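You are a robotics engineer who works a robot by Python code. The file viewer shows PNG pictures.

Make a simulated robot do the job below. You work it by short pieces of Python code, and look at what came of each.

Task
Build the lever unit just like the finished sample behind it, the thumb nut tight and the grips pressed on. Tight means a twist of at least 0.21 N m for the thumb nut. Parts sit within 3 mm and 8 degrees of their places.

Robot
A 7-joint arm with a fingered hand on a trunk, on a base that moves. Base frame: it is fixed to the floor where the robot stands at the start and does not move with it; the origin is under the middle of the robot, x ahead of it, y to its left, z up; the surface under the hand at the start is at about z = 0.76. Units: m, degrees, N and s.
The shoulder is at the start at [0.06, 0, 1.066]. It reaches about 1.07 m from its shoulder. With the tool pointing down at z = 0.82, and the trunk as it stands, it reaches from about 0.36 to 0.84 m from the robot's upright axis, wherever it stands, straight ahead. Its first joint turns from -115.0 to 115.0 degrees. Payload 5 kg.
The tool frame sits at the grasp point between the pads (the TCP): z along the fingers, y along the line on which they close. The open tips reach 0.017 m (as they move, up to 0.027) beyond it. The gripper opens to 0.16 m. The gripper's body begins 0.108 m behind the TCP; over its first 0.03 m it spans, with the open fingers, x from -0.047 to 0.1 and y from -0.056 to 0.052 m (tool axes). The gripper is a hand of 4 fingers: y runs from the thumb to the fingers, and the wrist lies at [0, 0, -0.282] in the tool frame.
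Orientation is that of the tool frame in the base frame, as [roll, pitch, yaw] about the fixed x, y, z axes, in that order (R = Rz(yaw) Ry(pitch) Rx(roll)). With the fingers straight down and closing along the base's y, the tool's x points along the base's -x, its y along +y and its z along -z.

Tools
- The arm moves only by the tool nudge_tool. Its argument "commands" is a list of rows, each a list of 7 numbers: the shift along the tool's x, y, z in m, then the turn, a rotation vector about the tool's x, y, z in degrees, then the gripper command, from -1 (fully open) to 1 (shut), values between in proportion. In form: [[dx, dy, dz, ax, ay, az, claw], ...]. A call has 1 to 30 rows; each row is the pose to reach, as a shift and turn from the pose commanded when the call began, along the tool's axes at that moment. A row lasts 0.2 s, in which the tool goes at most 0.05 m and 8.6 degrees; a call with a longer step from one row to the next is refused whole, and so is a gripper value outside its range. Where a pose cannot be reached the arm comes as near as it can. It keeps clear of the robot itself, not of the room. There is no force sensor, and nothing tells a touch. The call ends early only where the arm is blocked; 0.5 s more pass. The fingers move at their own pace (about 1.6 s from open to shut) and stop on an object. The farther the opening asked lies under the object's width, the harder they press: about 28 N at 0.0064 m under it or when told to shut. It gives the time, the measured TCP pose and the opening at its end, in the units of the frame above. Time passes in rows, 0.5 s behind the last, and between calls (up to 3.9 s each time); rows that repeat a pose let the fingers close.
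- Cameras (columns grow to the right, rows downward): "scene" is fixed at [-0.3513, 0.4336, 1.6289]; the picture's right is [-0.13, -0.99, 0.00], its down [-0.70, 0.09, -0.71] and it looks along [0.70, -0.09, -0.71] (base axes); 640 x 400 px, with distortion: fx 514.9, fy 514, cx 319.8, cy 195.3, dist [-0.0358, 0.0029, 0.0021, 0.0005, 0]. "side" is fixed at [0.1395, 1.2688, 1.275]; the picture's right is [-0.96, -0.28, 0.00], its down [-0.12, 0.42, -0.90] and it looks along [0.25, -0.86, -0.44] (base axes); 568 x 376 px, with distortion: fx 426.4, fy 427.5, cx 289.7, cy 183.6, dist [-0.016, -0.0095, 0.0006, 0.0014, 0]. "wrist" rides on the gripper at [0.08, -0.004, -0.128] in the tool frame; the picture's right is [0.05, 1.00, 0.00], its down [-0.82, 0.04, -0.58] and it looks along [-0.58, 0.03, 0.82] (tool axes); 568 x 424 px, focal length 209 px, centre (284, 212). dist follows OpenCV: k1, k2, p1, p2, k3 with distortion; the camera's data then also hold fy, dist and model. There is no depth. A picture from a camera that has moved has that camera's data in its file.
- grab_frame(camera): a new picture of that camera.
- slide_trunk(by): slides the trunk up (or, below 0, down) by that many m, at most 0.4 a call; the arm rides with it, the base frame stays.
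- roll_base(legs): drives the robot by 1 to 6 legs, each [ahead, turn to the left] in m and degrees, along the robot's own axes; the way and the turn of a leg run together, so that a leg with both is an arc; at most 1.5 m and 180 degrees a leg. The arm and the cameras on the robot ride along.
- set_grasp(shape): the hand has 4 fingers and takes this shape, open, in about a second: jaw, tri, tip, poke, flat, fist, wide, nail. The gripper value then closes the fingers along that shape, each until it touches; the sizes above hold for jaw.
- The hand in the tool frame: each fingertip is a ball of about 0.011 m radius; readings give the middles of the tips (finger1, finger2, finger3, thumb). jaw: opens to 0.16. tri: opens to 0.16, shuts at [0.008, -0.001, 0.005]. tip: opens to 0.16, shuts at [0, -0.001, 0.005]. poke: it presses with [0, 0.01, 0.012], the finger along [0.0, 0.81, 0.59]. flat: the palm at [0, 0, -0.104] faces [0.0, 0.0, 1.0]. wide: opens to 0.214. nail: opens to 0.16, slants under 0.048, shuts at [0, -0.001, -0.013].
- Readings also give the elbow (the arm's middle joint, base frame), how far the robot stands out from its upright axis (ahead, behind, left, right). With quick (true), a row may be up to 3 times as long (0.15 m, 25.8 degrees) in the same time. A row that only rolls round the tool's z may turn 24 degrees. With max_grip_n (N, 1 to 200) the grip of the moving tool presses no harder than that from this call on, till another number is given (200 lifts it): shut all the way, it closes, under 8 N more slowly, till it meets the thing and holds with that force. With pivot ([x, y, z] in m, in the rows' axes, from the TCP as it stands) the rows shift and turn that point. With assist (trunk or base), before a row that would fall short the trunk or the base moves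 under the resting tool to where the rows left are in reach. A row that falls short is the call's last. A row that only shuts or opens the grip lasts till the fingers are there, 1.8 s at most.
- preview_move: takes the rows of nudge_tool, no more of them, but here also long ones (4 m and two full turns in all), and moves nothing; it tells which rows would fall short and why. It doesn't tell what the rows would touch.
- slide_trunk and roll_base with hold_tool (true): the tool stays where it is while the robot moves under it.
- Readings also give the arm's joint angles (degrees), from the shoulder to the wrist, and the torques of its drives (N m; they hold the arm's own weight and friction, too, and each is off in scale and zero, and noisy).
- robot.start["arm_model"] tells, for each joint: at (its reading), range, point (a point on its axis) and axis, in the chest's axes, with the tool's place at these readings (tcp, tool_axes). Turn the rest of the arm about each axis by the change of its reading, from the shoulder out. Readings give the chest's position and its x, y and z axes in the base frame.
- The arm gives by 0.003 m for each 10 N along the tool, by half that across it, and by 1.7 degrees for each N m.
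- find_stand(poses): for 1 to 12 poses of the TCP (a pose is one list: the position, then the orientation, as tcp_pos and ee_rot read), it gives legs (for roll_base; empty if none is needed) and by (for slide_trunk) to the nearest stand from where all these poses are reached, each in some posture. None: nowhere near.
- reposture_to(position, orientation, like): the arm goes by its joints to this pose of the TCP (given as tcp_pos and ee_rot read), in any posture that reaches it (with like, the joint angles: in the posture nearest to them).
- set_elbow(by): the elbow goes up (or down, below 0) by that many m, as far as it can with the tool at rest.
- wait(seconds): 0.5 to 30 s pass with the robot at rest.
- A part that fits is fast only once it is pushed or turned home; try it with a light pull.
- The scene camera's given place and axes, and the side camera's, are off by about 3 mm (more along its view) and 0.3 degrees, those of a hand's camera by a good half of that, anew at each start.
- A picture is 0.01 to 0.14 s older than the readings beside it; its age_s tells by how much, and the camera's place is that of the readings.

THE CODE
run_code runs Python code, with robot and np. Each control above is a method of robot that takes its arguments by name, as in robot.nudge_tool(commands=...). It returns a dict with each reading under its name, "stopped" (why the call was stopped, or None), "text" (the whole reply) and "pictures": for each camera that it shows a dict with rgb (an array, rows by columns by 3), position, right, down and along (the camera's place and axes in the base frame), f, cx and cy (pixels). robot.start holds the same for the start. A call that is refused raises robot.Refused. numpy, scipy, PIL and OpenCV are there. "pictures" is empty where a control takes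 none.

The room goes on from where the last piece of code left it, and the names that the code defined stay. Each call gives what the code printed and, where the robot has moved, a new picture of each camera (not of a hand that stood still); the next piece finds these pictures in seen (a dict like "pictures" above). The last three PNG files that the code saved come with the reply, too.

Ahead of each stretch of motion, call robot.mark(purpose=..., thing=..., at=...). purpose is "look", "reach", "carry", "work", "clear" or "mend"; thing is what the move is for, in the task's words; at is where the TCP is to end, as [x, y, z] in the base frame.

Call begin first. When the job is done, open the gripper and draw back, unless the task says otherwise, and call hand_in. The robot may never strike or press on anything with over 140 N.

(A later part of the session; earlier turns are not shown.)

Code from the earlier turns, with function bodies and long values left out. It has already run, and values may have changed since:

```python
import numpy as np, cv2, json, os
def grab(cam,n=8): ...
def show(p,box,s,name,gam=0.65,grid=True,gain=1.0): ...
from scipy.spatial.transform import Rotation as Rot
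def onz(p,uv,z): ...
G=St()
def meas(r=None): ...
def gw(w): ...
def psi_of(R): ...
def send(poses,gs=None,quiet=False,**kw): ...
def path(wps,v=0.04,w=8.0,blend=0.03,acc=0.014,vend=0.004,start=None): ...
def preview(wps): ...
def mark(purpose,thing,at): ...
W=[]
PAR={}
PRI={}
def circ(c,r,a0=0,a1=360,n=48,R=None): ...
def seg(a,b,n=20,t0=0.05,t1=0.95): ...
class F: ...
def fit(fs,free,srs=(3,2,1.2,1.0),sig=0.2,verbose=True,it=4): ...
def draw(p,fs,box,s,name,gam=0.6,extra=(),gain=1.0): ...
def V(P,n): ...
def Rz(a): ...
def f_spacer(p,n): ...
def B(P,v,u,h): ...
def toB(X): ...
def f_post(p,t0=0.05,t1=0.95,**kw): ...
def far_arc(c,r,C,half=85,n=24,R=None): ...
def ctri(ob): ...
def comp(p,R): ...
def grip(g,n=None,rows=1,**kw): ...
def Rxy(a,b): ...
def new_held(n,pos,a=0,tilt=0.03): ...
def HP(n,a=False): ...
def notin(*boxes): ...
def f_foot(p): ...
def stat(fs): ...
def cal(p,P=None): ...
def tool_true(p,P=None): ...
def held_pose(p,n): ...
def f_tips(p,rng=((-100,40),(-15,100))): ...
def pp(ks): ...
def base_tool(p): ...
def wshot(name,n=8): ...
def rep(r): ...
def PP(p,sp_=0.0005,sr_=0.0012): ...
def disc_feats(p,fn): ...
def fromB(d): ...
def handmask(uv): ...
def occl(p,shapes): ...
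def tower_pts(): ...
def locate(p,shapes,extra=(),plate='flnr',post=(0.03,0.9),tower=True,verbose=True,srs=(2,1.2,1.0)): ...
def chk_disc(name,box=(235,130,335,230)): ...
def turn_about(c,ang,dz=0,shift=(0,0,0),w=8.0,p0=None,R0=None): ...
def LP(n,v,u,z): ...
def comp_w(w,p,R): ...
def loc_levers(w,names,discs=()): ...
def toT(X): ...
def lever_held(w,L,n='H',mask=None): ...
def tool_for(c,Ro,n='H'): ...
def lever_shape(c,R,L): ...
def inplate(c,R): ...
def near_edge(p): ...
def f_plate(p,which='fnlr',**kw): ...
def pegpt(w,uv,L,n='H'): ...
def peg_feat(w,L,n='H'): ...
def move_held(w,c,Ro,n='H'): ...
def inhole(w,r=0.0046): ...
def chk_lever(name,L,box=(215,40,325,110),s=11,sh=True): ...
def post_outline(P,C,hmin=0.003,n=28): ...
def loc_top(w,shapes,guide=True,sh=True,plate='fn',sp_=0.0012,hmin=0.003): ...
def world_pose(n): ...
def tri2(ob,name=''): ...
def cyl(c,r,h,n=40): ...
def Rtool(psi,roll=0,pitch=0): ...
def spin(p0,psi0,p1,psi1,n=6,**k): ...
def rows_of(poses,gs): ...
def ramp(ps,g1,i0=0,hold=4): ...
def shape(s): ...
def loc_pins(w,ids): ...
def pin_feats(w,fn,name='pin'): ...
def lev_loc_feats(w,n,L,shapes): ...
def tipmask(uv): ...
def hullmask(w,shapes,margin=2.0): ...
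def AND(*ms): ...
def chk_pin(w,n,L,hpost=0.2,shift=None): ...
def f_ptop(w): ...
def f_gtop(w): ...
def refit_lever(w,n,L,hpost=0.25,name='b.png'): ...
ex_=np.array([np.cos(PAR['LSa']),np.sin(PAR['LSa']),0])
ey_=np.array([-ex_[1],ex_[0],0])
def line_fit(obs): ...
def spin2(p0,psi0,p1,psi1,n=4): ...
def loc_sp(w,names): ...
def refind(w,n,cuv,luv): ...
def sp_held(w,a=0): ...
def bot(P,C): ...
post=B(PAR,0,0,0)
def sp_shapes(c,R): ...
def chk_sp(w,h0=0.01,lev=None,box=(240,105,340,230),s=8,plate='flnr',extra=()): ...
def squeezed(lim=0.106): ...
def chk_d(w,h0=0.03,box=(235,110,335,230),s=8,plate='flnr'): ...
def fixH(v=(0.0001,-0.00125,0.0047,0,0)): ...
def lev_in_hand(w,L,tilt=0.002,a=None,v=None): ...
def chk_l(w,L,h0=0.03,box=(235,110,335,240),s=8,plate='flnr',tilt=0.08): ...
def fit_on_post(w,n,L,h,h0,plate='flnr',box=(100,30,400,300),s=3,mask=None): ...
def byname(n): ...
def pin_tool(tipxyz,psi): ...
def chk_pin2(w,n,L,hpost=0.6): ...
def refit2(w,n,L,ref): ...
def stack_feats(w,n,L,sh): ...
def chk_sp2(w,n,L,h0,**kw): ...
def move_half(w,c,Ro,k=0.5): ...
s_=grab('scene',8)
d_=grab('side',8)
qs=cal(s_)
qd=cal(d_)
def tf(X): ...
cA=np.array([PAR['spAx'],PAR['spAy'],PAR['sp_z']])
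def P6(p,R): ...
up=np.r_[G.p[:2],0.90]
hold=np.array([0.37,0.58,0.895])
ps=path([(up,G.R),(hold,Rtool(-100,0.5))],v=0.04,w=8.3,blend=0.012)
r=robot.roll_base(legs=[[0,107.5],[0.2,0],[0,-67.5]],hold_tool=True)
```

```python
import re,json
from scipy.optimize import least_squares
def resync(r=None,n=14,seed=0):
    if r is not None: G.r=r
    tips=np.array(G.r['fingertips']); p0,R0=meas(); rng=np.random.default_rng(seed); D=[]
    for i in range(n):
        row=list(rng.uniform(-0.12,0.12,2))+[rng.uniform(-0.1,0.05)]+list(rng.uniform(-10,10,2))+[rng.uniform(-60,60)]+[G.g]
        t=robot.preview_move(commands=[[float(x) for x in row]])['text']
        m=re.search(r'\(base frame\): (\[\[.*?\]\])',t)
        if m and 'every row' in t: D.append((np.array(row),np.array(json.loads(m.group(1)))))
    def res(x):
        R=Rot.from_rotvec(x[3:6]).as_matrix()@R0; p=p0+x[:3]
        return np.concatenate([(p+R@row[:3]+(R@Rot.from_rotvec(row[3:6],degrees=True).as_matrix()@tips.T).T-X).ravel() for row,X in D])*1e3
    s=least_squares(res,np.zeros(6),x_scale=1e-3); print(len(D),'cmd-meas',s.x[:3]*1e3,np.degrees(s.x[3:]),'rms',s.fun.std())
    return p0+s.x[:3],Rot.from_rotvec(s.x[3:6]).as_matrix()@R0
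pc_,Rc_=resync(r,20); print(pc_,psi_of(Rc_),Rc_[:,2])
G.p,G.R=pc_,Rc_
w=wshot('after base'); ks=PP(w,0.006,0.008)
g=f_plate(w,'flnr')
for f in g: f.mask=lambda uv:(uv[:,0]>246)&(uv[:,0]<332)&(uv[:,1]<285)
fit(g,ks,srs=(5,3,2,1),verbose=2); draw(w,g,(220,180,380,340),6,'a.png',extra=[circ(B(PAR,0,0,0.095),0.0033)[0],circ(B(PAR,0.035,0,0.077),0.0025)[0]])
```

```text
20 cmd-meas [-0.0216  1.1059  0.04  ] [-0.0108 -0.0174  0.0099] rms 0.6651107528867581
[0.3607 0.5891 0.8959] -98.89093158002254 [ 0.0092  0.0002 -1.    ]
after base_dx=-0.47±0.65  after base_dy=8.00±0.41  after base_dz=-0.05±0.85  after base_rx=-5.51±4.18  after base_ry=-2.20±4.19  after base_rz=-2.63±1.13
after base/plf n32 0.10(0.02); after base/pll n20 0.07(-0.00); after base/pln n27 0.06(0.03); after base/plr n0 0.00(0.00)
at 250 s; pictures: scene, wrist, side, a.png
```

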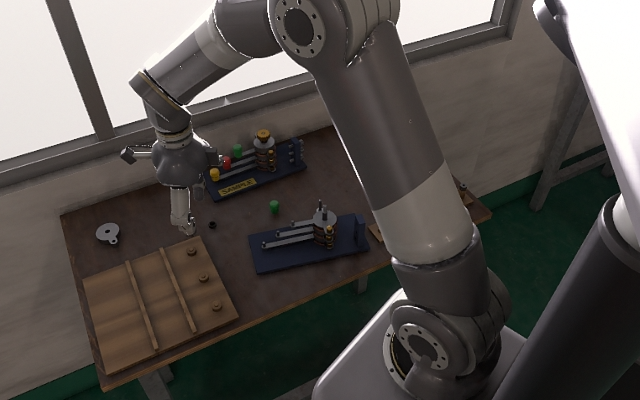

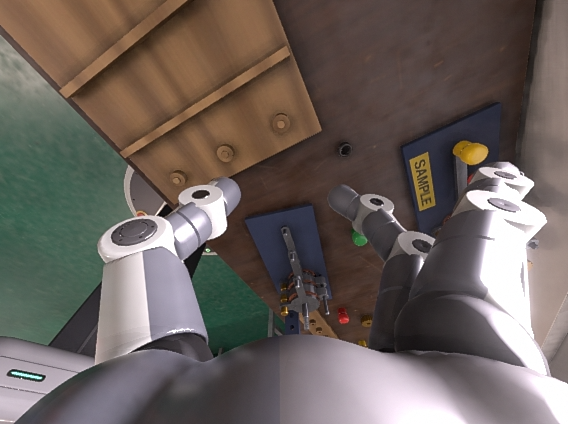

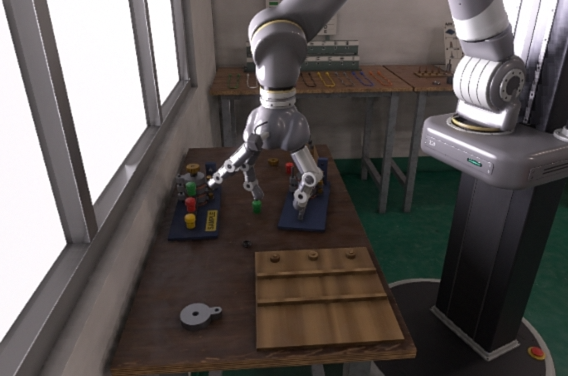

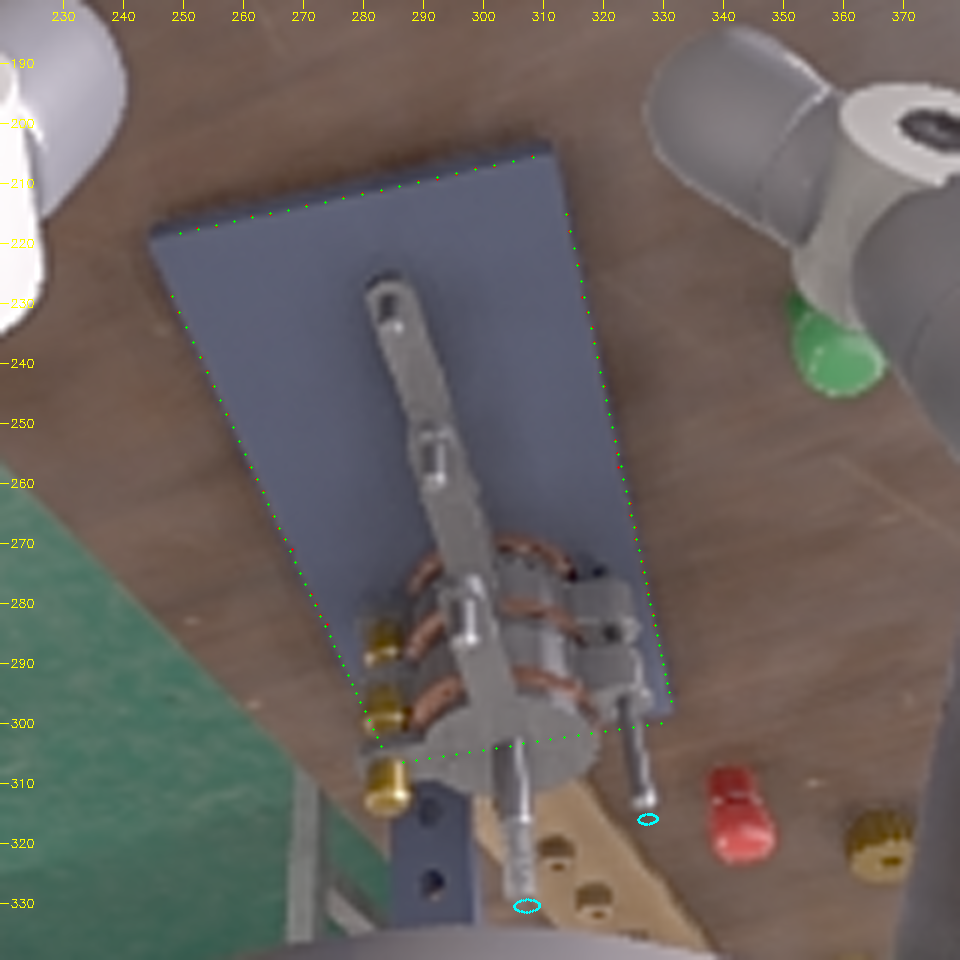

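```python
ks=PP(w,0.002,0.002)
g=f_plate(w,'fn')+[F(w,lambda P,C:seg(B(P,-P['v0'],P['u1'],0),B(P,P['v1'],P['u1'],0),20),name='pltop')]
for f in g: f.mask=lambda uv:(uv[:,0]>246)&(uv[:,0]<332)&(uv[:,1]<285)
g+=f_post(w,0.75,0.95)+[F(w,lambda P,C:far_arc(B(P,0,0,P['post_h']),P['ptop_r'],C,70,8),name='ptop'),F(w,lambda P,C:far_arc(B(P,P['guide_v'],0,P['guide_h']),P['gtop_r'],C,70,8),name='gtop')]
fit(g,ks,srs=(1.5,1.2,1),verbose=2); draw(w,g,(220,180,380,340),6,'a.png')
Rp=Rtool(np.degrees(PAR['spAa'])+30,0.5)
preview([(cA+[0,0,0.03],Rp),(cA+[0,0,0.003],Rp),(cA+[0,0,0.12],Rp),((cA+post)/2*[1,1,0]+[0,0,0.9],Rtool(-40,0.5)),(B(PAR,0,0,0.12),Rtool(38.5,0.5)),(B(PAR,0,0,0.073),Rtool(38.5,0.5))])
```

```text
after base_dx=1.03±0.26  after base_dy=0.85±0.16  after base_dz=0.39±0.41  after base_rx=-3.08±1.58  after base_ry=1.94±1.05  after base_rz=-2.00±0.82
after base/plf n33 0.09(-0.06); after base/pln n28 0.08(0.01); after base/pltop n20 0.09(-0.03); after base/post n28 0.16(-0.06); after base/ptop n8 0.42(0.19); after base/gtop n8 0.10(0.02)
every row is in reach
fingertips at the last pose, as now bent (base frame): [[0.269, 0.41, 0.858], [0.343, 0.365, 0.838], [0.316, 0.448, 0.859], [0.398, 0.296, 0.839]]
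at 250 s; pictures: scene, wrist, side, a.png
```

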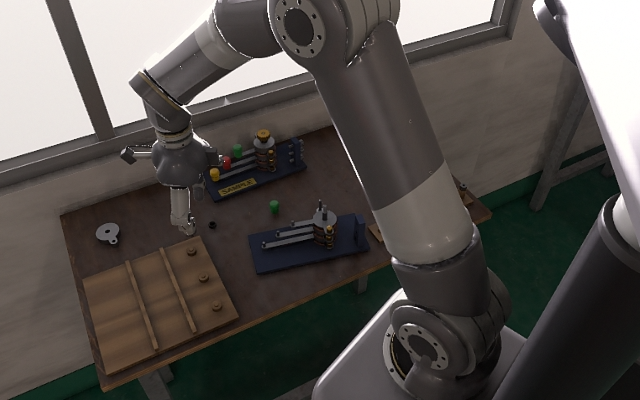

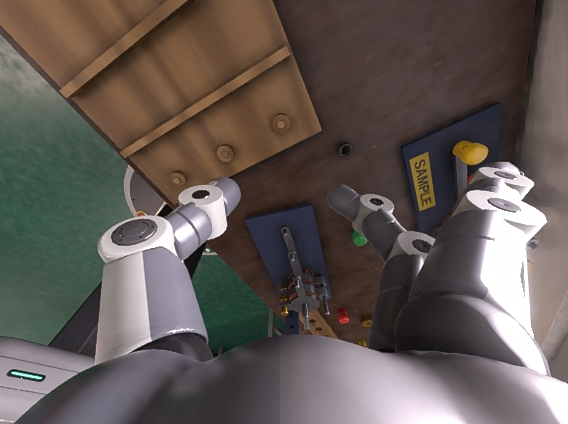

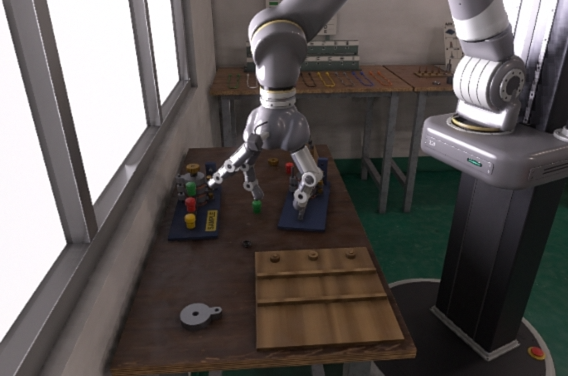

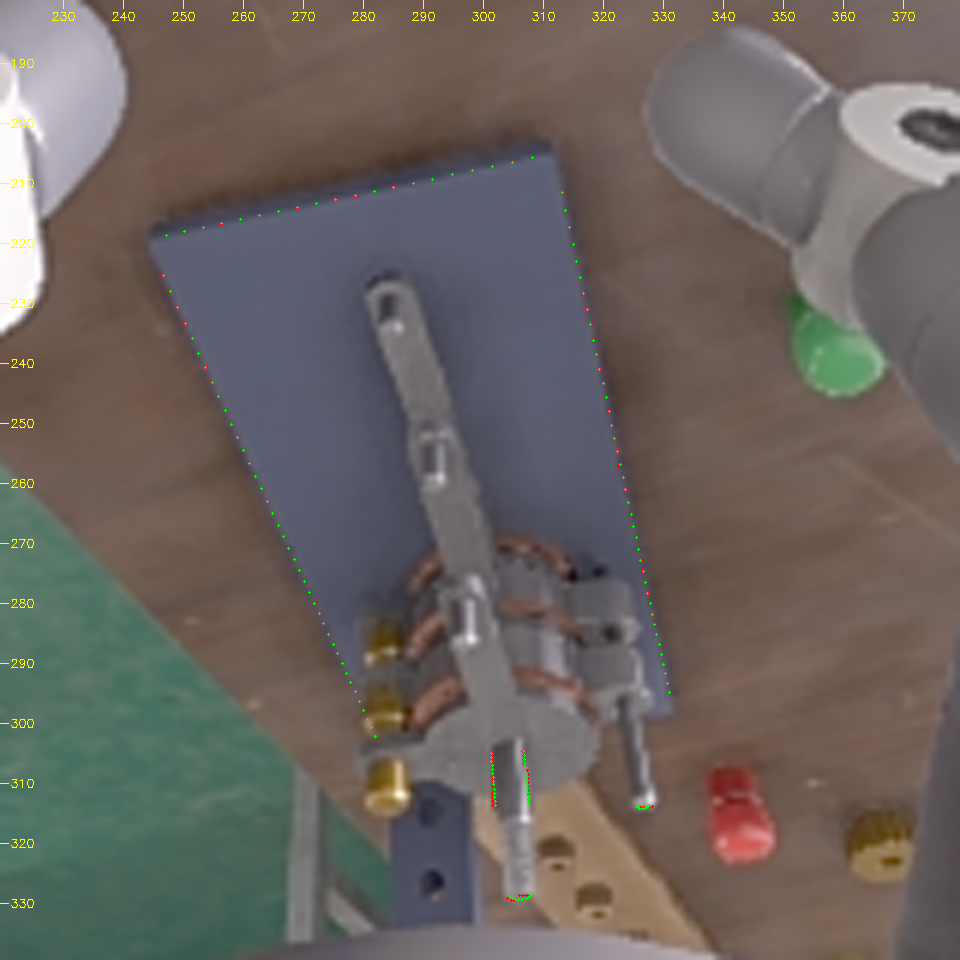

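```python
G.n0=len(G.log)
tgt=cA+[0,0,0.028]-Rp@np.array([0,-0.001,0])
ps=path([(np.r_[tgt[:2]*0.8+G.p[:2]*0.2,0.85],Rp),(tgt,Rp)],v=0.04,blend=0.02); send(ps)
w=wshot('above A'); PP(w,0.001,0.0008); fl=f_spacer(w,'spA')
for f in fl: f.pol=1 if 'hole' in f.name or 'lugh' in f.name else -1
old=V(PAR,'spA') if 'spAz' in PAR else np.array([PAR['spAx'],PAR['spAy']])
fit(fl,['spAx','spAy','spAa'],srs=(5,3,1.5,1),verbose=2); draw(w,fl,(210,120,370,260),6,'a.png')
cA=np.array([PAR['spAx'],PAR['spAy'],PAR['sp_z']]); tp,Rt=tool_true(w); print(cA,np.degrees(PAR['spAa']),'sp in tool',Rt.T@(cA-tp)*1e3)
```

```text
t 252.7 stopped None tcp [0.4374 0.7994 0.8033] err mm [-1.89 -0.59  0.89] rot err [-0.29  0.07  0.03] psi -119.26 w 0.0646
  tips [[0.0293, 0.125, -0.0137], [-0.0003, 0.043, 0.0064], [-0.0301, 0.1257, -0.0153], [-0.0009, -0.0461, 0.0038]]
  q [-10.7, 61.6, -3.8, 53.5, -18.7, 76.9, 57.7] tau [0.33, -32.78, -0.69, -7.87, 0.04, -0.02, -0.06] chest z 1.0654
spAx=437.07±0.03  spAy=799.32±0.03  spAa=-2606.32±1.91
above A/spAhub n44 0.11(-0.10); above A/spAhole n16 0.14(-0.02); above A/spAlugh n12 0.10(0.03); above A/spAlug n12 0.11(-0.11)
[0.4371 0.7993 0.7744] -149.3311674980458 sp in tool [-0.1038 -0.5113 28.892 ]
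at 253 s; pictures: scene, wrist, side, a.png
```

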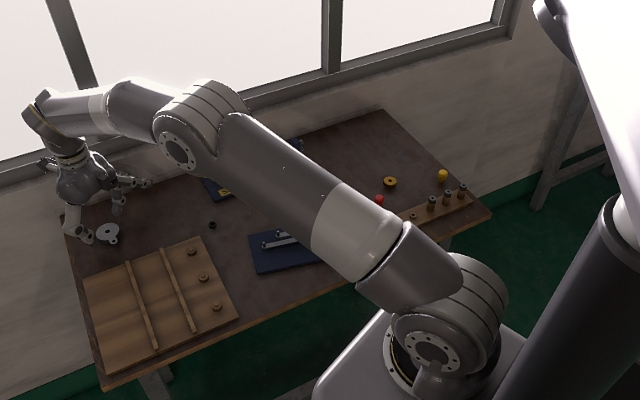

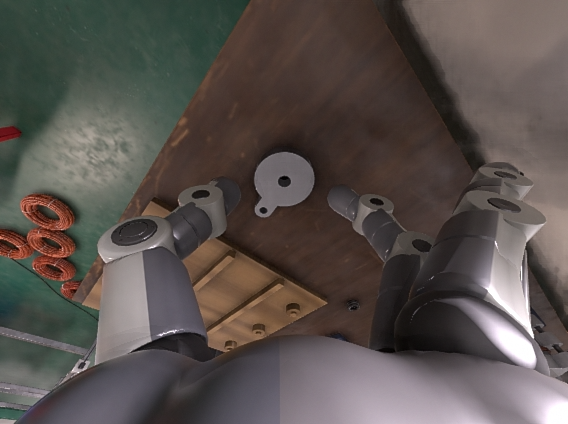

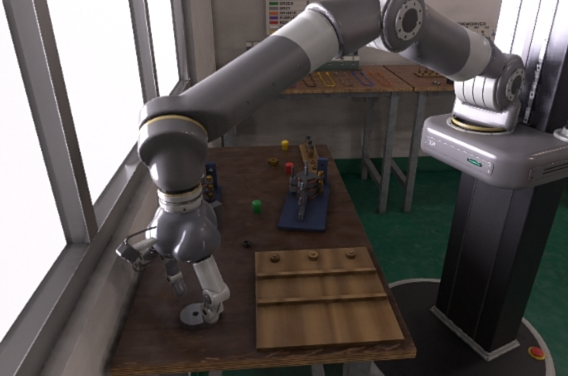

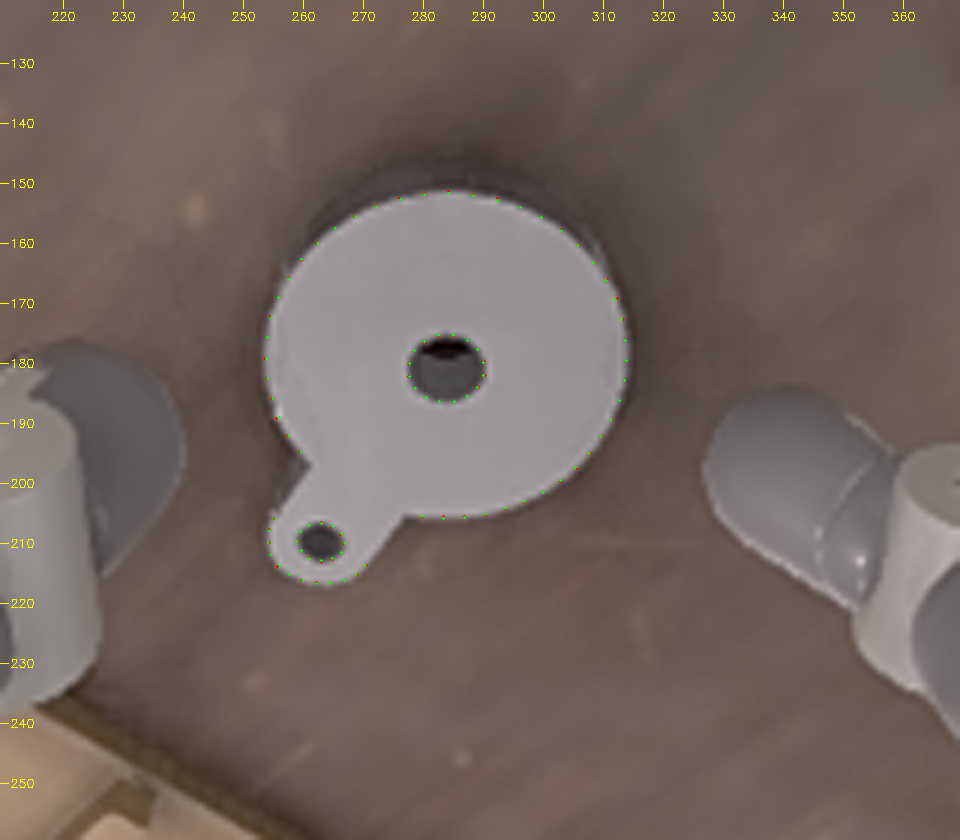

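```python
import inspect
print(G.p, psi_of(G.R), G.g)
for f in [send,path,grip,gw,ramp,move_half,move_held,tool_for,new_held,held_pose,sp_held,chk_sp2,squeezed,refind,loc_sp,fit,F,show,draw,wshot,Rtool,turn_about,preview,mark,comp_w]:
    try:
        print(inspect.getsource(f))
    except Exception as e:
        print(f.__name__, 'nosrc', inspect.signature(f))
```

```text
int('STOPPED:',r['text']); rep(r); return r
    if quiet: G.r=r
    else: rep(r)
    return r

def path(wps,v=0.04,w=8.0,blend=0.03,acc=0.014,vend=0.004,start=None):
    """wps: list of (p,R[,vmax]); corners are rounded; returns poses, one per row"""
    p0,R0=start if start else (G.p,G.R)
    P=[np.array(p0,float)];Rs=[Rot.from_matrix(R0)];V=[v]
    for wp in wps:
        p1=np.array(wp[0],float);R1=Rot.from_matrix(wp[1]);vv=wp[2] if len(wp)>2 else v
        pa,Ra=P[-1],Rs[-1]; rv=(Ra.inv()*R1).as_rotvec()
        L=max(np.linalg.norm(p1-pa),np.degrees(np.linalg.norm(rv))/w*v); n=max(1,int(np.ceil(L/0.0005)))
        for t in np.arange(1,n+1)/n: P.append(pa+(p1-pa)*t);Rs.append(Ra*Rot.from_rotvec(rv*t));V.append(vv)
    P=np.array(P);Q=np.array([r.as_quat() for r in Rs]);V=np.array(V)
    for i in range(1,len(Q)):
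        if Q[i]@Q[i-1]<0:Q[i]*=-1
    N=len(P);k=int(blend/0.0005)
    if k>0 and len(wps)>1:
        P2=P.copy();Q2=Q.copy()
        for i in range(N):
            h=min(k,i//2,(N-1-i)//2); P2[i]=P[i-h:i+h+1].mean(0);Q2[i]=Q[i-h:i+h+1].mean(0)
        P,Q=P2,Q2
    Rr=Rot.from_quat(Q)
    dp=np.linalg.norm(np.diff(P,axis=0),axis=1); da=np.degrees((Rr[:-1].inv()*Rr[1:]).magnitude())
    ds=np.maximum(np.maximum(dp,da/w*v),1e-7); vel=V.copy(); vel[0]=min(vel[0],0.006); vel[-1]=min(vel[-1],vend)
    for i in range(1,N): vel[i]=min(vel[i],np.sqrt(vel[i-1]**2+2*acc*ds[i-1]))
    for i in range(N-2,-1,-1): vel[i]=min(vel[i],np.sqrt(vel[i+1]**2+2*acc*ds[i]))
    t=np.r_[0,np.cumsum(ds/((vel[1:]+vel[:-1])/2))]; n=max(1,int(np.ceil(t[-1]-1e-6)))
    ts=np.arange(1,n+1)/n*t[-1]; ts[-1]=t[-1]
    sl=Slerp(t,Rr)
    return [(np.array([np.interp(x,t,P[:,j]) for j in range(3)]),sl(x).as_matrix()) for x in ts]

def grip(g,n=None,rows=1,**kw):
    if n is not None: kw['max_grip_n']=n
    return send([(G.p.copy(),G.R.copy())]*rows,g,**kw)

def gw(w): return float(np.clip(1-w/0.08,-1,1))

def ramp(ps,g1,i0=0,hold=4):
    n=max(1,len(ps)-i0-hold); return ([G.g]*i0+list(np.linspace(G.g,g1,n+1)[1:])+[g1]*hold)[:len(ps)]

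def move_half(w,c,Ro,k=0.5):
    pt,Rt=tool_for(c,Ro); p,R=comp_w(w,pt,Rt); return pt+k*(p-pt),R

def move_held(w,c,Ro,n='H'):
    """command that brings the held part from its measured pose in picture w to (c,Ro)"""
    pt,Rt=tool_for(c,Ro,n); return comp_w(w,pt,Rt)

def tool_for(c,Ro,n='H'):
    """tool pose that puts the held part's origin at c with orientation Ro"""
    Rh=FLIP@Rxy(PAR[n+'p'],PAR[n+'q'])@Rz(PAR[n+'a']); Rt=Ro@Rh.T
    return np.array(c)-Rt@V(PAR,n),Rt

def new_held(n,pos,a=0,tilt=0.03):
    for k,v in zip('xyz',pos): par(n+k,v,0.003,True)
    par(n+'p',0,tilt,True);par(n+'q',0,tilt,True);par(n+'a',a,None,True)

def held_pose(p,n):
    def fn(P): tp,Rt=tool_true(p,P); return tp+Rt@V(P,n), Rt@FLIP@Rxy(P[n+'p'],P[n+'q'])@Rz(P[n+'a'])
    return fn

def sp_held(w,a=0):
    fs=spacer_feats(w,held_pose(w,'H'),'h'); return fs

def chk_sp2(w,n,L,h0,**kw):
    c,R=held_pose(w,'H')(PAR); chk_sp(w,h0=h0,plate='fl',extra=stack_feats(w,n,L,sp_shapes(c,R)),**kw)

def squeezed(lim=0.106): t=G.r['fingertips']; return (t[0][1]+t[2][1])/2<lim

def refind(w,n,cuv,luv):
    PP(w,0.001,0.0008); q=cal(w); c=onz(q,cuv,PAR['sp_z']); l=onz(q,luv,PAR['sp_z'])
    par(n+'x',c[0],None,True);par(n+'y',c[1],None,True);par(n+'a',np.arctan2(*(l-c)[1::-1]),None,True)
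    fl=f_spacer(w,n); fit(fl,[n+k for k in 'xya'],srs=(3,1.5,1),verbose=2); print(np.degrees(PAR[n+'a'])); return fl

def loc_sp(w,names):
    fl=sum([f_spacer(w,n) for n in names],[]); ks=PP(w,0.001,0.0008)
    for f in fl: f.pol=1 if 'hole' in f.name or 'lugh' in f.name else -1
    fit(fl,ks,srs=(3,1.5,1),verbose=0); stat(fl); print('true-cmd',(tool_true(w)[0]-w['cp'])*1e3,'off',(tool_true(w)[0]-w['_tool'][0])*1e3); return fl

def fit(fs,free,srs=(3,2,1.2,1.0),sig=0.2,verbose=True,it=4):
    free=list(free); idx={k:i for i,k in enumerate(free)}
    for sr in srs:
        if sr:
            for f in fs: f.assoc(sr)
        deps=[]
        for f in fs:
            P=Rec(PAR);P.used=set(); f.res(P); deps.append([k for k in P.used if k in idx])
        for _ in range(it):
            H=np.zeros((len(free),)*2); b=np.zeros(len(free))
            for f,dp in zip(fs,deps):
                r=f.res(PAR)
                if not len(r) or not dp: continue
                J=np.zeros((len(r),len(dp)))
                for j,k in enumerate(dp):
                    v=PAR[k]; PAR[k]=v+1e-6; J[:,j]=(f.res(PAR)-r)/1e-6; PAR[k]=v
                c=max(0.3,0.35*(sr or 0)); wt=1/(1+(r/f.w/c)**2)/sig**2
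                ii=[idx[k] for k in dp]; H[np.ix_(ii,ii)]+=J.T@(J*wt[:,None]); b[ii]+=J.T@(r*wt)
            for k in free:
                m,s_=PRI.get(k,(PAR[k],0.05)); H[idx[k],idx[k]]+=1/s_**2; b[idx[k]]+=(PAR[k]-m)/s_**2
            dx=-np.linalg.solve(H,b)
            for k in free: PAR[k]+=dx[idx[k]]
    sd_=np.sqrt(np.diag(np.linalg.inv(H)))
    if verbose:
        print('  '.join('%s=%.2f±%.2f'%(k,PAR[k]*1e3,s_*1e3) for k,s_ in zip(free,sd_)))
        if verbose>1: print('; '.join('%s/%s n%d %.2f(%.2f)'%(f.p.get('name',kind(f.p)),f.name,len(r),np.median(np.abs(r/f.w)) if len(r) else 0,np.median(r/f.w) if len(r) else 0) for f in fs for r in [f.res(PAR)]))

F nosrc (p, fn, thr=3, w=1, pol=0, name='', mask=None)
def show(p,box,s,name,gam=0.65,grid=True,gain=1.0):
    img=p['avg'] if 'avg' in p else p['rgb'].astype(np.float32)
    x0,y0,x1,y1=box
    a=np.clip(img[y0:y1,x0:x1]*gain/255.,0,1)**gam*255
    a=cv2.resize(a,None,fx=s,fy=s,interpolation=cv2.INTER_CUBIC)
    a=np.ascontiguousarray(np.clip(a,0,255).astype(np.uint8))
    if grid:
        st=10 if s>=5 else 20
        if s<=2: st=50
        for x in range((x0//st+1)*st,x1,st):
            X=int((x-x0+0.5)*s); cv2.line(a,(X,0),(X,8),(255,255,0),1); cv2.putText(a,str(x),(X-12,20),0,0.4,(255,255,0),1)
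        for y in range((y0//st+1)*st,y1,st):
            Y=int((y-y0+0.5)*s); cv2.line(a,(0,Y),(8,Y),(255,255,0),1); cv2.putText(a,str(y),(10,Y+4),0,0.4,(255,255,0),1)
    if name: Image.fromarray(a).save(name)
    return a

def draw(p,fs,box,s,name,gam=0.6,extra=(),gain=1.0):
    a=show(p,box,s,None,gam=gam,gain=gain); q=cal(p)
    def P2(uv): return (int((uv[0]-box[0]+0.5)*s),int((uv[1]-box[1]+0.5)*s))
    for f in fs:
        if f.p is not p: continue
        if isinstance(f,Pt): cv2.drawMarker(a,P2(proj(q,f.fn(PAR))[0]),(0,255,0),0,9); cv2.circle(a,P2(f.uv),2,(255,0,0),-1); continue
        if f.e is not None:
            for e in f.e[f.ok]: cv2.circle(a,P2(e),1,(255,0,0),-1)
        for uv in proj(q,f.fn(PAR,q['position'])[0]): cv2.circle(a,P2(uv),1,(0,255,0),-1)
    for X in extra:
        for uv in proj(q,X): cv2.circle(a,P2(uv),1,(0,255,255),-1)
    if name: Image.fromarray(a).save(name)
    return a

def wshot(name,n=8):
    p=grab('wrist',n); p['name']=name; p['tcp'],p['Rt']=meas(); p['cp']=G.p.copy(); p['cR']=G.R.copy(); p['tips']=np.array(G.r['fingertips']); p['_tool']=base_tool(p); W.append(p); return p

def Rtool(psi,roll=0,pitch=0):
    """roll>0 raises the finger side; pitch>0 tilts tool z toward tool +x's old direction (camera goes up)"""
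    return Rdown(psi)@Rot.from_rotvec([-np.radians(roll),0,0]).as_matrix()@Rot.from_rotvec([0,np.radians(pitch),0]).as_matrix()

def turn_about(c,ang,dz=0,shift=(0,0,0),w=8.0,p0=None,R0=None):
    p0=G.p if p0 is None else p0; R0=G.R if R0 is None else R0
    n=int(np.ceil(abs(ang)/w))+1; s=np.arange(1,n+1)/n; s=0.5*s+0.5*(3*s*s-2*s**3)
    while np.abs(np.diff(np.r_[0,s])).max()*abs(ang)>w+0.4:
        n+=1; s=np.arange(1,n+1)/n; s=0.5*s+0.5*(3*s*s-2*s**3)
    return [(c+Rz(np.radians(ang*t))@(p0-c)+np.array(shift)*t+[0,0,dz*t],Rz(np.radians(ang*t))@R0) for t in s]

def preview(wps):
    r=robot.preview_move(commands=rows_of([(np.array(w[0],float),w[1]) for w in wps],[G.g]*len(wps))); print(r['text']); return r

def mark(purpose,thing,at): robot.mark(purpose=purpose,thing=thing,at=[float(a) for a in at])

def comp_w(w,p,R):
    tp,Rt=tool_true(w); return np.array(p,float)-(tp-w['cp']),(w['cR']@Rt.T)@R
at 253 s; pictures: none, as the robot has not moved
```

```python
print(G.p, psi_of(G.R), G.g, w['name'])
print([ (i,x.get('name')) for i,x in enumerate(W)])
print(len(G.log), G.n0)
print(cA, Rp, spAa if 'spAa' in globals() else None)
```

```text
[0.4393 0.8    0.8024] -119.29292145036304 0.1875 above A
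[(0, 'start'), (1, 'pass1'), (2, 'above d1'), (3, 'at d1'), (4, 'at d1 b'), (5, 'grasp d1'), (6, 'lift d1'), (7, 'd1 over post'), (8, 'd1 tip'), (9, 'd1 on'), (10, 'd1 turned'), (11, 'd1 low'), (12, 'd1 released'), (13, 'above LL'), (14, 'at LL'), (15, 'lift LL'), (16, 'nail LL'), (17, 'nail LL2'), (18, 'jaw LL'), (19, 'jaw at LL'), (20, 'jaw shut LL'), (21, 'jaw lift LL'), (22, 'LL over post'), (23, 'LL tip'), (24, 'LL on'), (25, 'LL low'), (26, 'LL released'), (27, 'above pin1'), (28, 'at pin1'), (29, 'lift pin1'), (30, 'pin1 over lug'), (31, 'pin1 tip'), (32, 'pin1 in'), (33, 'pin1 released'), (34, 'above C'), (35, 'above C2'), (36, 'above C3'), (37, 'above C4'), (38, 'at C'), (39, 'lift C'), (40, 'w37'), (41, 'w38'), (42, 'at C b'), (43, 'grip C b'), (44, 'grip C b2'), (45, 'lift C b'), (46, 'lift C b3'), (47, 'above C tip'), (48, 'at C tip'), (49, 'grip C tip'), (50, 'lift C tip'), (51, 'C over post'), (52, 'C at tip'), (53, 'C on thread'), (54, 'C on guide'), (55, 'C down'), (56, 'C released'), (57, 'above d2'), (58, 'at d2'), (59, 'lift d2'), (60, 'lift d2b'), (61, 'd2 over post'), (62, 'd2 at tip'), (63, 'd2 on thread'), (64, 'd2 past shoulder'), (65, 'd2 down'), (66, 'd2 released'), (67, 'above LM'), (68, 'at LM'), (69, 'grip LM'), (70, 'lift LM'), (71, 'LM over post'), (72, 'LM at tip'), (73, 'LM on thread'), (74, 'LM past shoulder'), (75, 'LM down'), (76, 'LM released'), (77, 'above pin2'), (78, 'at pin2'), (79, 'grip pin2'), (80, 'lift pin2'), (81, 'pin2 over lug'), (82, 'pin2 tip'), (83, 'pin2 in'), (84, 'pin2 in2'), (85, 'pin2 released'), (86, 'above B'), (87, 'at B'), (88, 'grip B'), (89, 'lift B'), (90, 'B over post'), (91, 'B on thread'), (92, 'B on guide'), (93, 'B down'), (94, 'above d3'), (95, 'at d3'), (96, 'lift d3'), (97, 'd3 over post'), (98, 'd3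 on thread'), (99, 'd3 past shoulder'), (100, 'd3 down'), (101, 'd3 released'), (102, 'above LS'), (103, 'at LS'), (104, 'grip LS'), (105, 'lift LS'), (106, 'LS over post'), (107, 'LS at tip'), (108, 'LS on thread'), (109, 'LS past shoulder'), (110, 'LS down'), (111, 'LS released'), (112, 'above pin3'), (113, 'at pin3'), (114, 'grip pin3'), (115, 'lift pin3'), (116, 'pin3 over lug'), (117, 'pin3 tip'), (118, 'pin3 in'), (119, 'pin3 released'), (120, 'after base'), (121, 'above A')]
130 129
[0.4371 0.7993 0.7744] [[ 0.4893  0.8721  0.0076]
 [ 0.8721 -0.4893 -0.0043]
 [ 0.      0.0087 -1.    ]] None
at 253 s; pictures: none, as the robot has not moved
```

```python
p0=cA+[0,0,0.0033]-Rp@[0,-0.0012,0]
off=tool_true(w)[0]-w['cp']; print(off*1e3)
pc=p0-0.5*off
mark('reach','spacer',pc)
r=send(path([(pc,Rp)],v=0.02))
w=wshot('at A')
new_held('H',[0,-0.001,0.004],np.radians(-30),0.002); fs=sp_held(w); fit(fs,HP('H',1),srs=(4,2.5,1.5,1),verbose=2)
print(np.degrees(PAR['Ha']))
draw(w,fs,(220,110,350,260),6,'a.png')
show(w,(0,0,568,424),2,'b.png')
```

```text
[-1.8882 -0.5877  0.8861]
t 253.5 stopped None tcp [0.4371 0.7995 0.7786] err mm [-1.98  0.46  1.34] rot err [-0.13  0.07  0.12] psi -119.18 w 0.0642
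  tips [[0.0293, 0.125, -0.0137], [-0.0003, 0.043, 0.0064], [-0.0301, 0.1257, -0.0153], [-0.0009, -0.0461, 0.0038]]
  q [-10.5, 63.1, -3.5, 54.2, -17.6, 73.9, 58.6] tau [0.04, -30.44, -0.41, -6.49, -0.01, -0.09, -0.11] chest z 1.0655
Hx=1.10±0.08  Hy=-0.33±0.03  Hz=4.57±0.14  Hp=-2.22±1.74  Hq=-0.61±1.75  Ha=-524.37±1.77
at A/hhub n44 0.09(0.03); at A/hhole n16 0.12(-0.12); at A/hlugh n12 0.08(0.02); at A/hlug n12 0.08(-0.04)
-30.0440534259561
at 254 s; pictures: scene, wrist, side, a.png, b.png
```

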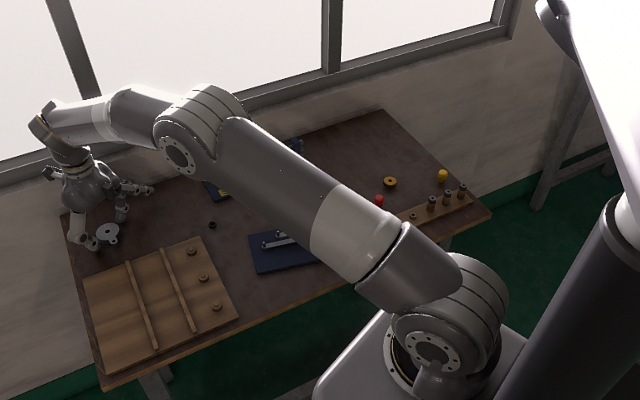

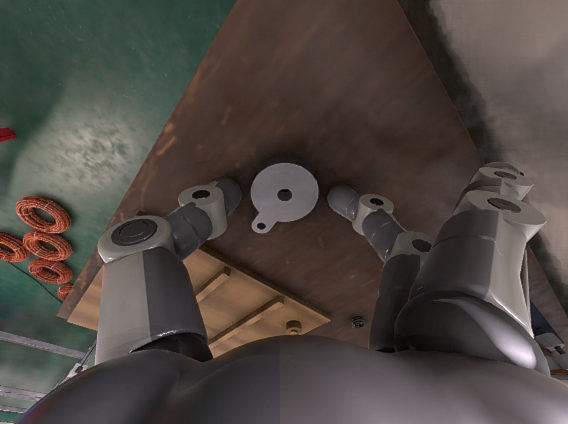

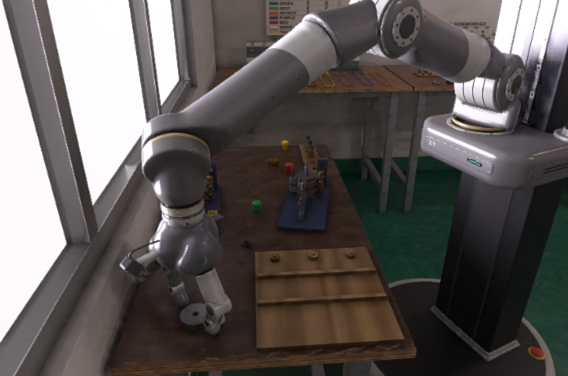

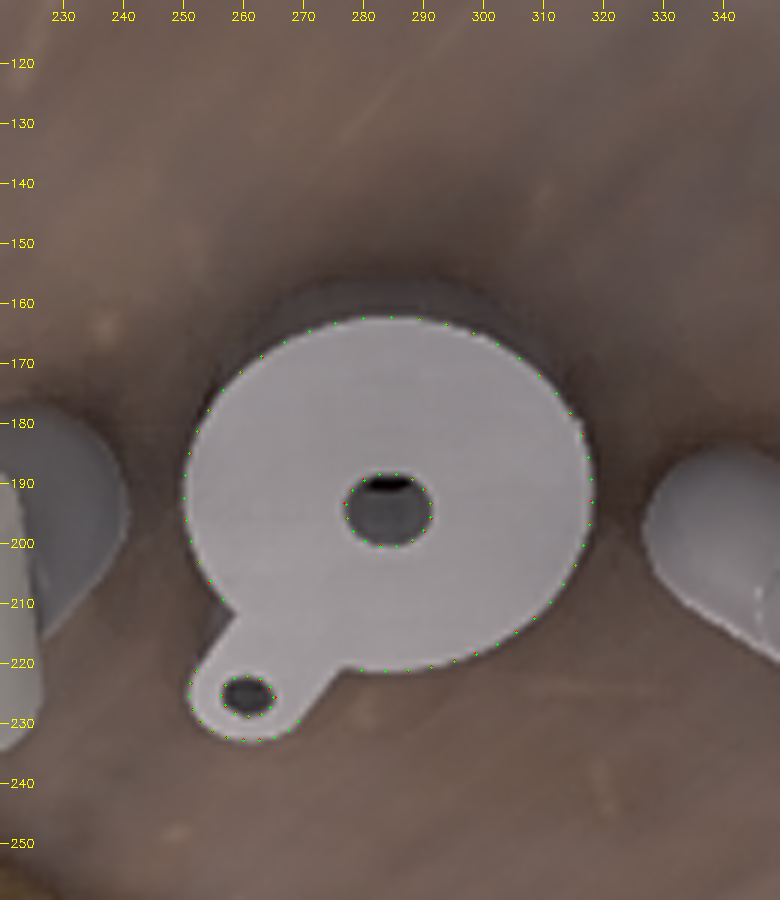

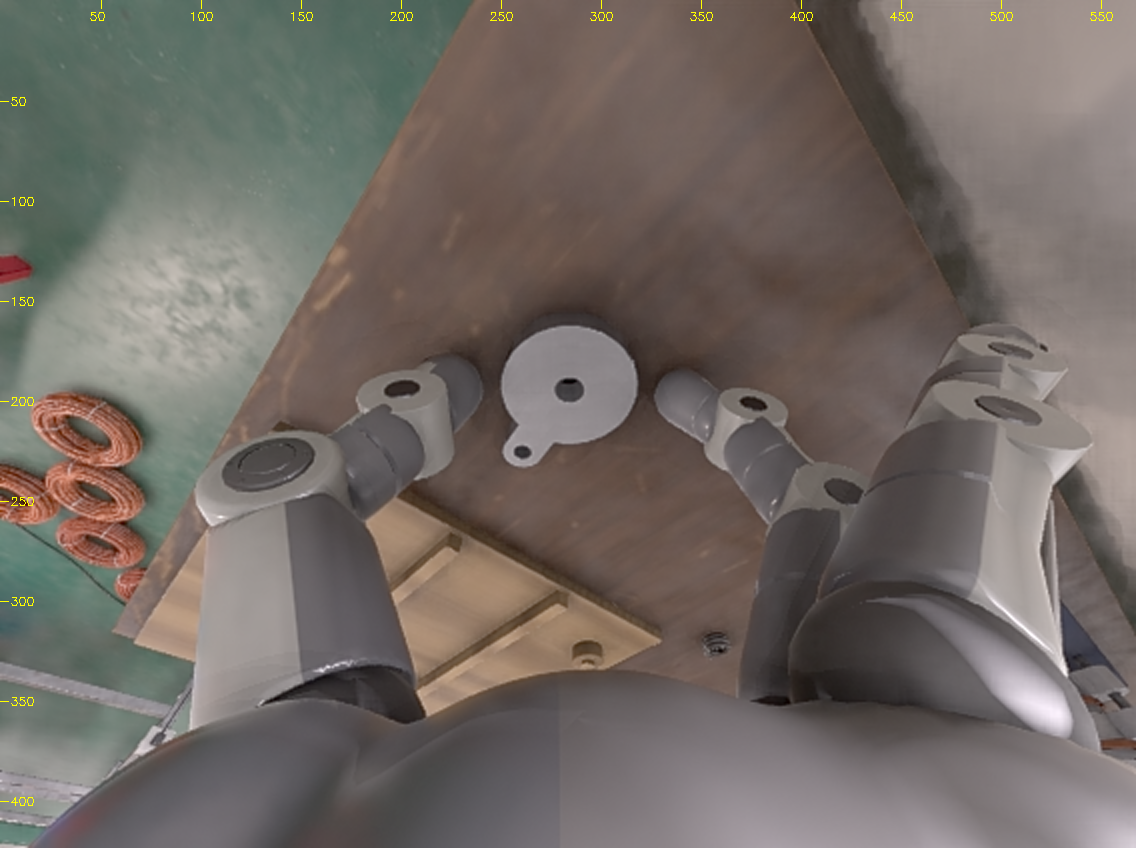

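```python
pc2=G.p+G.R@[0.0007,0,0]+[0,0,-0.001]
mark('reach','spacer',pc2)
r=send([(pc2,G.R.copy())]*9,1,max_grip_n=14)
print(squeezed(0.107))
w=wshot('grip A')
fs=sp_held(w); fs[0].mask=lambda uv:np.abs(uv[:,1]-196)>9
fit(fs,HP('H',1),srs=(3,2,1.5,1),verbose=2); print(np.degrees(PAR['Ha']))
draw(w,fs,(220,110,350,260),6,'a.png')
```

```text
t 255.8 stopped None tcp [0.436  0.8007 0.7787] err mm [-3.37  1.1   2.39] rot err [0.07 0.42 0.04] psi -119.25 w 0.0451
  tips [[0.0298, 0.1016, 0.0015], [-0.0002, 0.0314, 0.0063], [-0.03, 0.1044, -0.0001], [-0.0006, -0.0357, 0.0044]]
  q [-10.4, 63.4, -3.4, 53.6, -17.5, 74.3, 58.3] tau [1.18, -31.04, -1.89, -6.72, -0.64, -0.23, -0.11] chest z 1.0654
True
Hx=-0.83±0.10  Hy=-1.53±0.03  Hz=4.33±0.16  Hp=-0.98±1.74  Hq=1.02±1.84  Ha=-516.37±1.86
grip A/hhub n34 0.07(0.00); grip A/hhole n16 0.08(-0.08); grip A/hlugh n12 0.08(0.01); grip A/hlug n12 0.12(-0.00)
-29.58567388505457
at 256 s; pictures: scene, wrist, side, a.png
```

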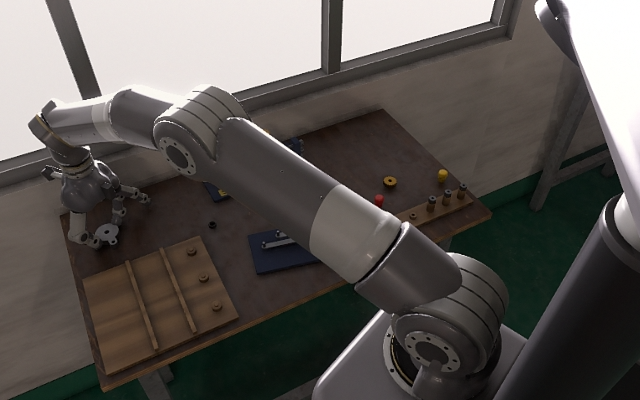

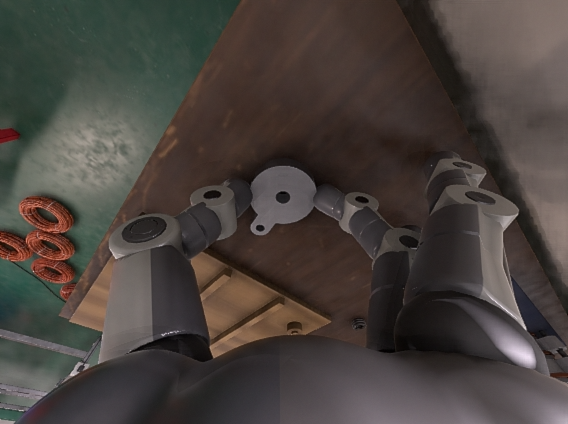

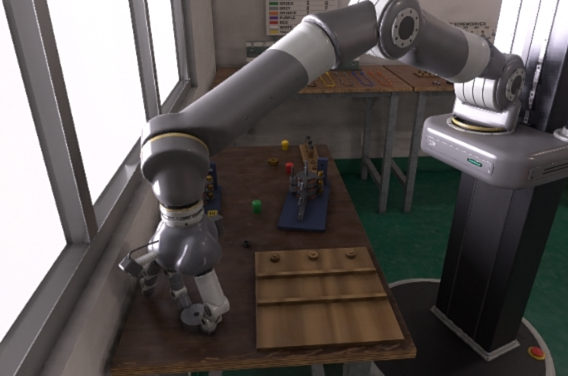

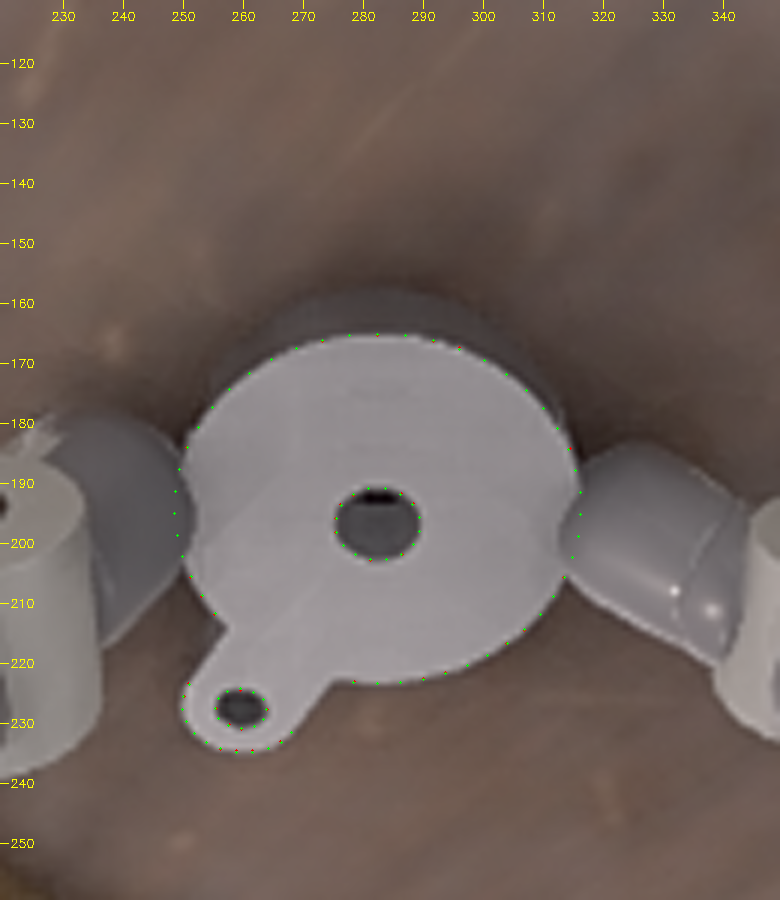

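```python
pl=G.p+[0,0,0.035]
mark('carry','spacer',B(PAR,0,0,0.073))
r=send(path([(pl,G.R.copy())],v=0.015))
w=wshot('lift A')
fs=sp_held(w); fs[0].mask=lambda uv:np.abs(uv[:,1]-196)>9
for k in 'pq': PRI['H'+k]=(0,0.05)
fit(fs,HP('H',1),srs=(3,2,1.5,1),verbose=2); print(np.degrees(PAR['Ha']))
draw(w,fs,(220,110,350,260),6,'a.png')
```

```text
t 256.9 stopped None tcp [0.438  0.7993 0.8115] err mm [-1.36 -0.34  0.21] rot err [-0.16  0.02  0.12] psi -119.17 w 0.0451
  tips [[0.0298, 0.0978, 0.0046], [-0.0002, 0.0314, 0.0063], [-0.0297, 0.0956, 0.0043], [-0.0006, -0.0357, 0.0044]]
  q [-10.7, 60.8, -4.1, 53.7, -18.6, 77.5, 57.2] tau [-0.44, -33.44, -1.32, -8.74, -0.12, 0.13, -0.12] chest z 1.0653
Hx=-0.75±0.16  Hy=-1.45±0.04  Hz=4.20±0.29  Hp=-9.62±3.69  Hq=6.30±4.84  Ha=-516.81±2.16
lift A/hhub n34 0.06(0.00); lift A/hhole n16 0.11(-0.11); lift A/hlugh n12 0.08(-0.01); lift A/hlug n12 0.04(-0.01)
-29.611060169674854
at 257 s; pictures: scene, wrist, side, a.png
```

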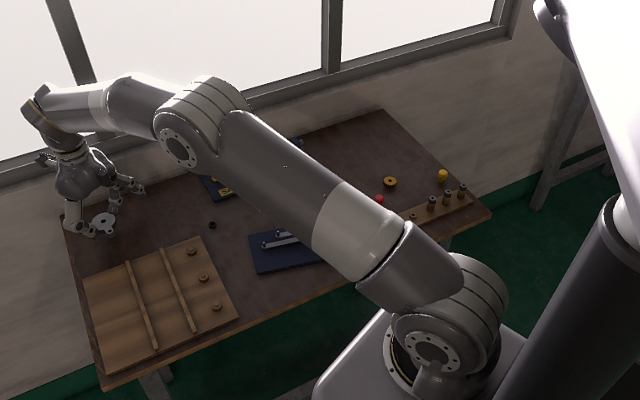

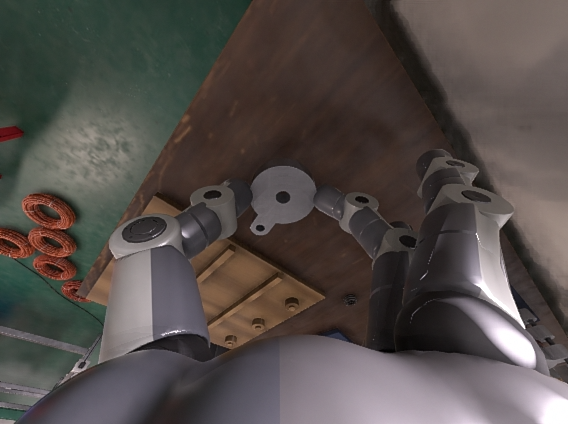

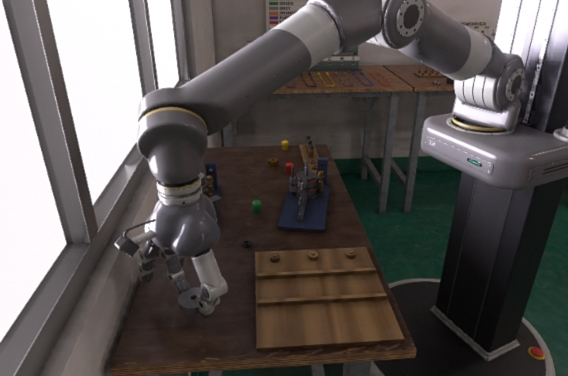

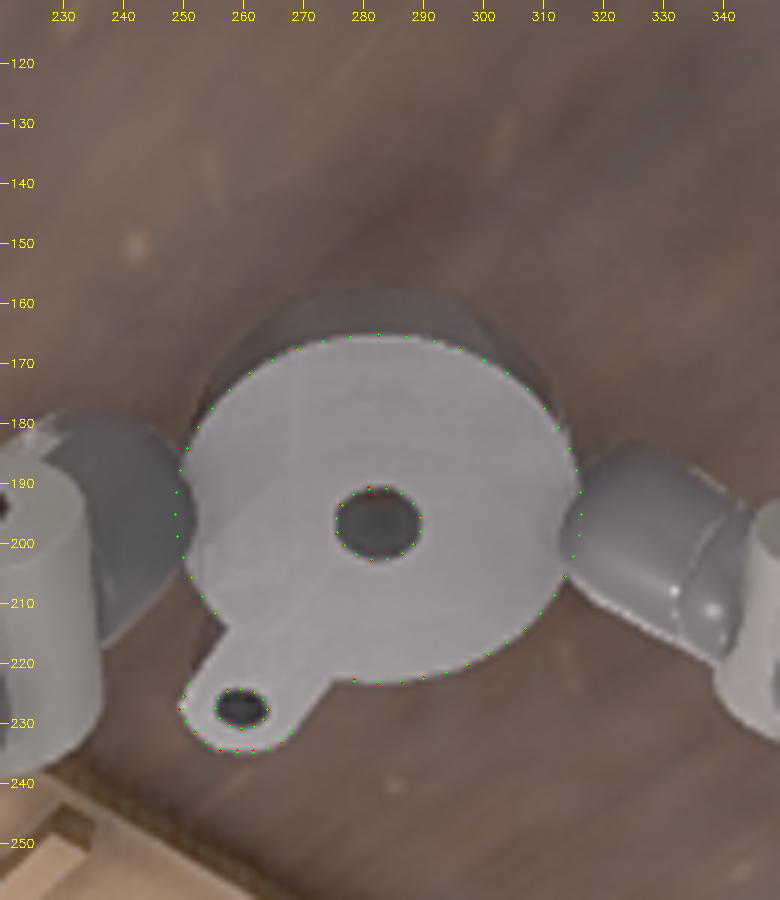

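```python
Ro=Rz(PAR['Ba'])
pt,Rt=tool_for(B(PAR,0,0,0.1145),Ro); print(pt,psi_of(Rt))
ps0=psi_of(G.R); ps1=psi_of(Rt)
def Rmid(f): return Rtool(ps0+(ps1-ps0)*f,0.5)
wps=[(np.array([0.43,0.72,0.875]),Rmid(0.2)),(np.array([0.405,0.55,0.91]),Rmid(0.6)),(pt+[0.003,0.02,0.02],Rmid(0.985)),(pt,Rt,0.012)]
ps=path(wps,v=0.04,blend=0.02); print(len(ps))
for p_,R_ in ps[-9:]: print((toB(p_)*1e3).round(1),round(psi_of(R_),1))
r=preview(wps)
```

```text
[0.3682 0.3325 0.889 ] 38.10977919445692
24
[ 43.9 139.8 139.3] -2.3
[ 35.8 115.2 139.2] 5.5
[ 27.7  90.7 139.1] 13.3
[ 19.7  66.1 139. ] 21.1
[ 11.9  42.6 138.8] 28.6
[  6.5  25.9 137.9] 33.8
[  3.1  15.3 133.5] 36.3
[  0.6   7.3 125.4] 37.3
[ -1.4   0.8 118.7] 38.1
every row is in reach
fingertips at the last pose, as now bent (base frame): [[0.284, 0.391, 0.886], [0.349, 0.357, 0.883], [0.333, 0.426, 0.886], [0.391, 0.304, 0.885]]
at 257 s; pictures: scene, wrist, side
```

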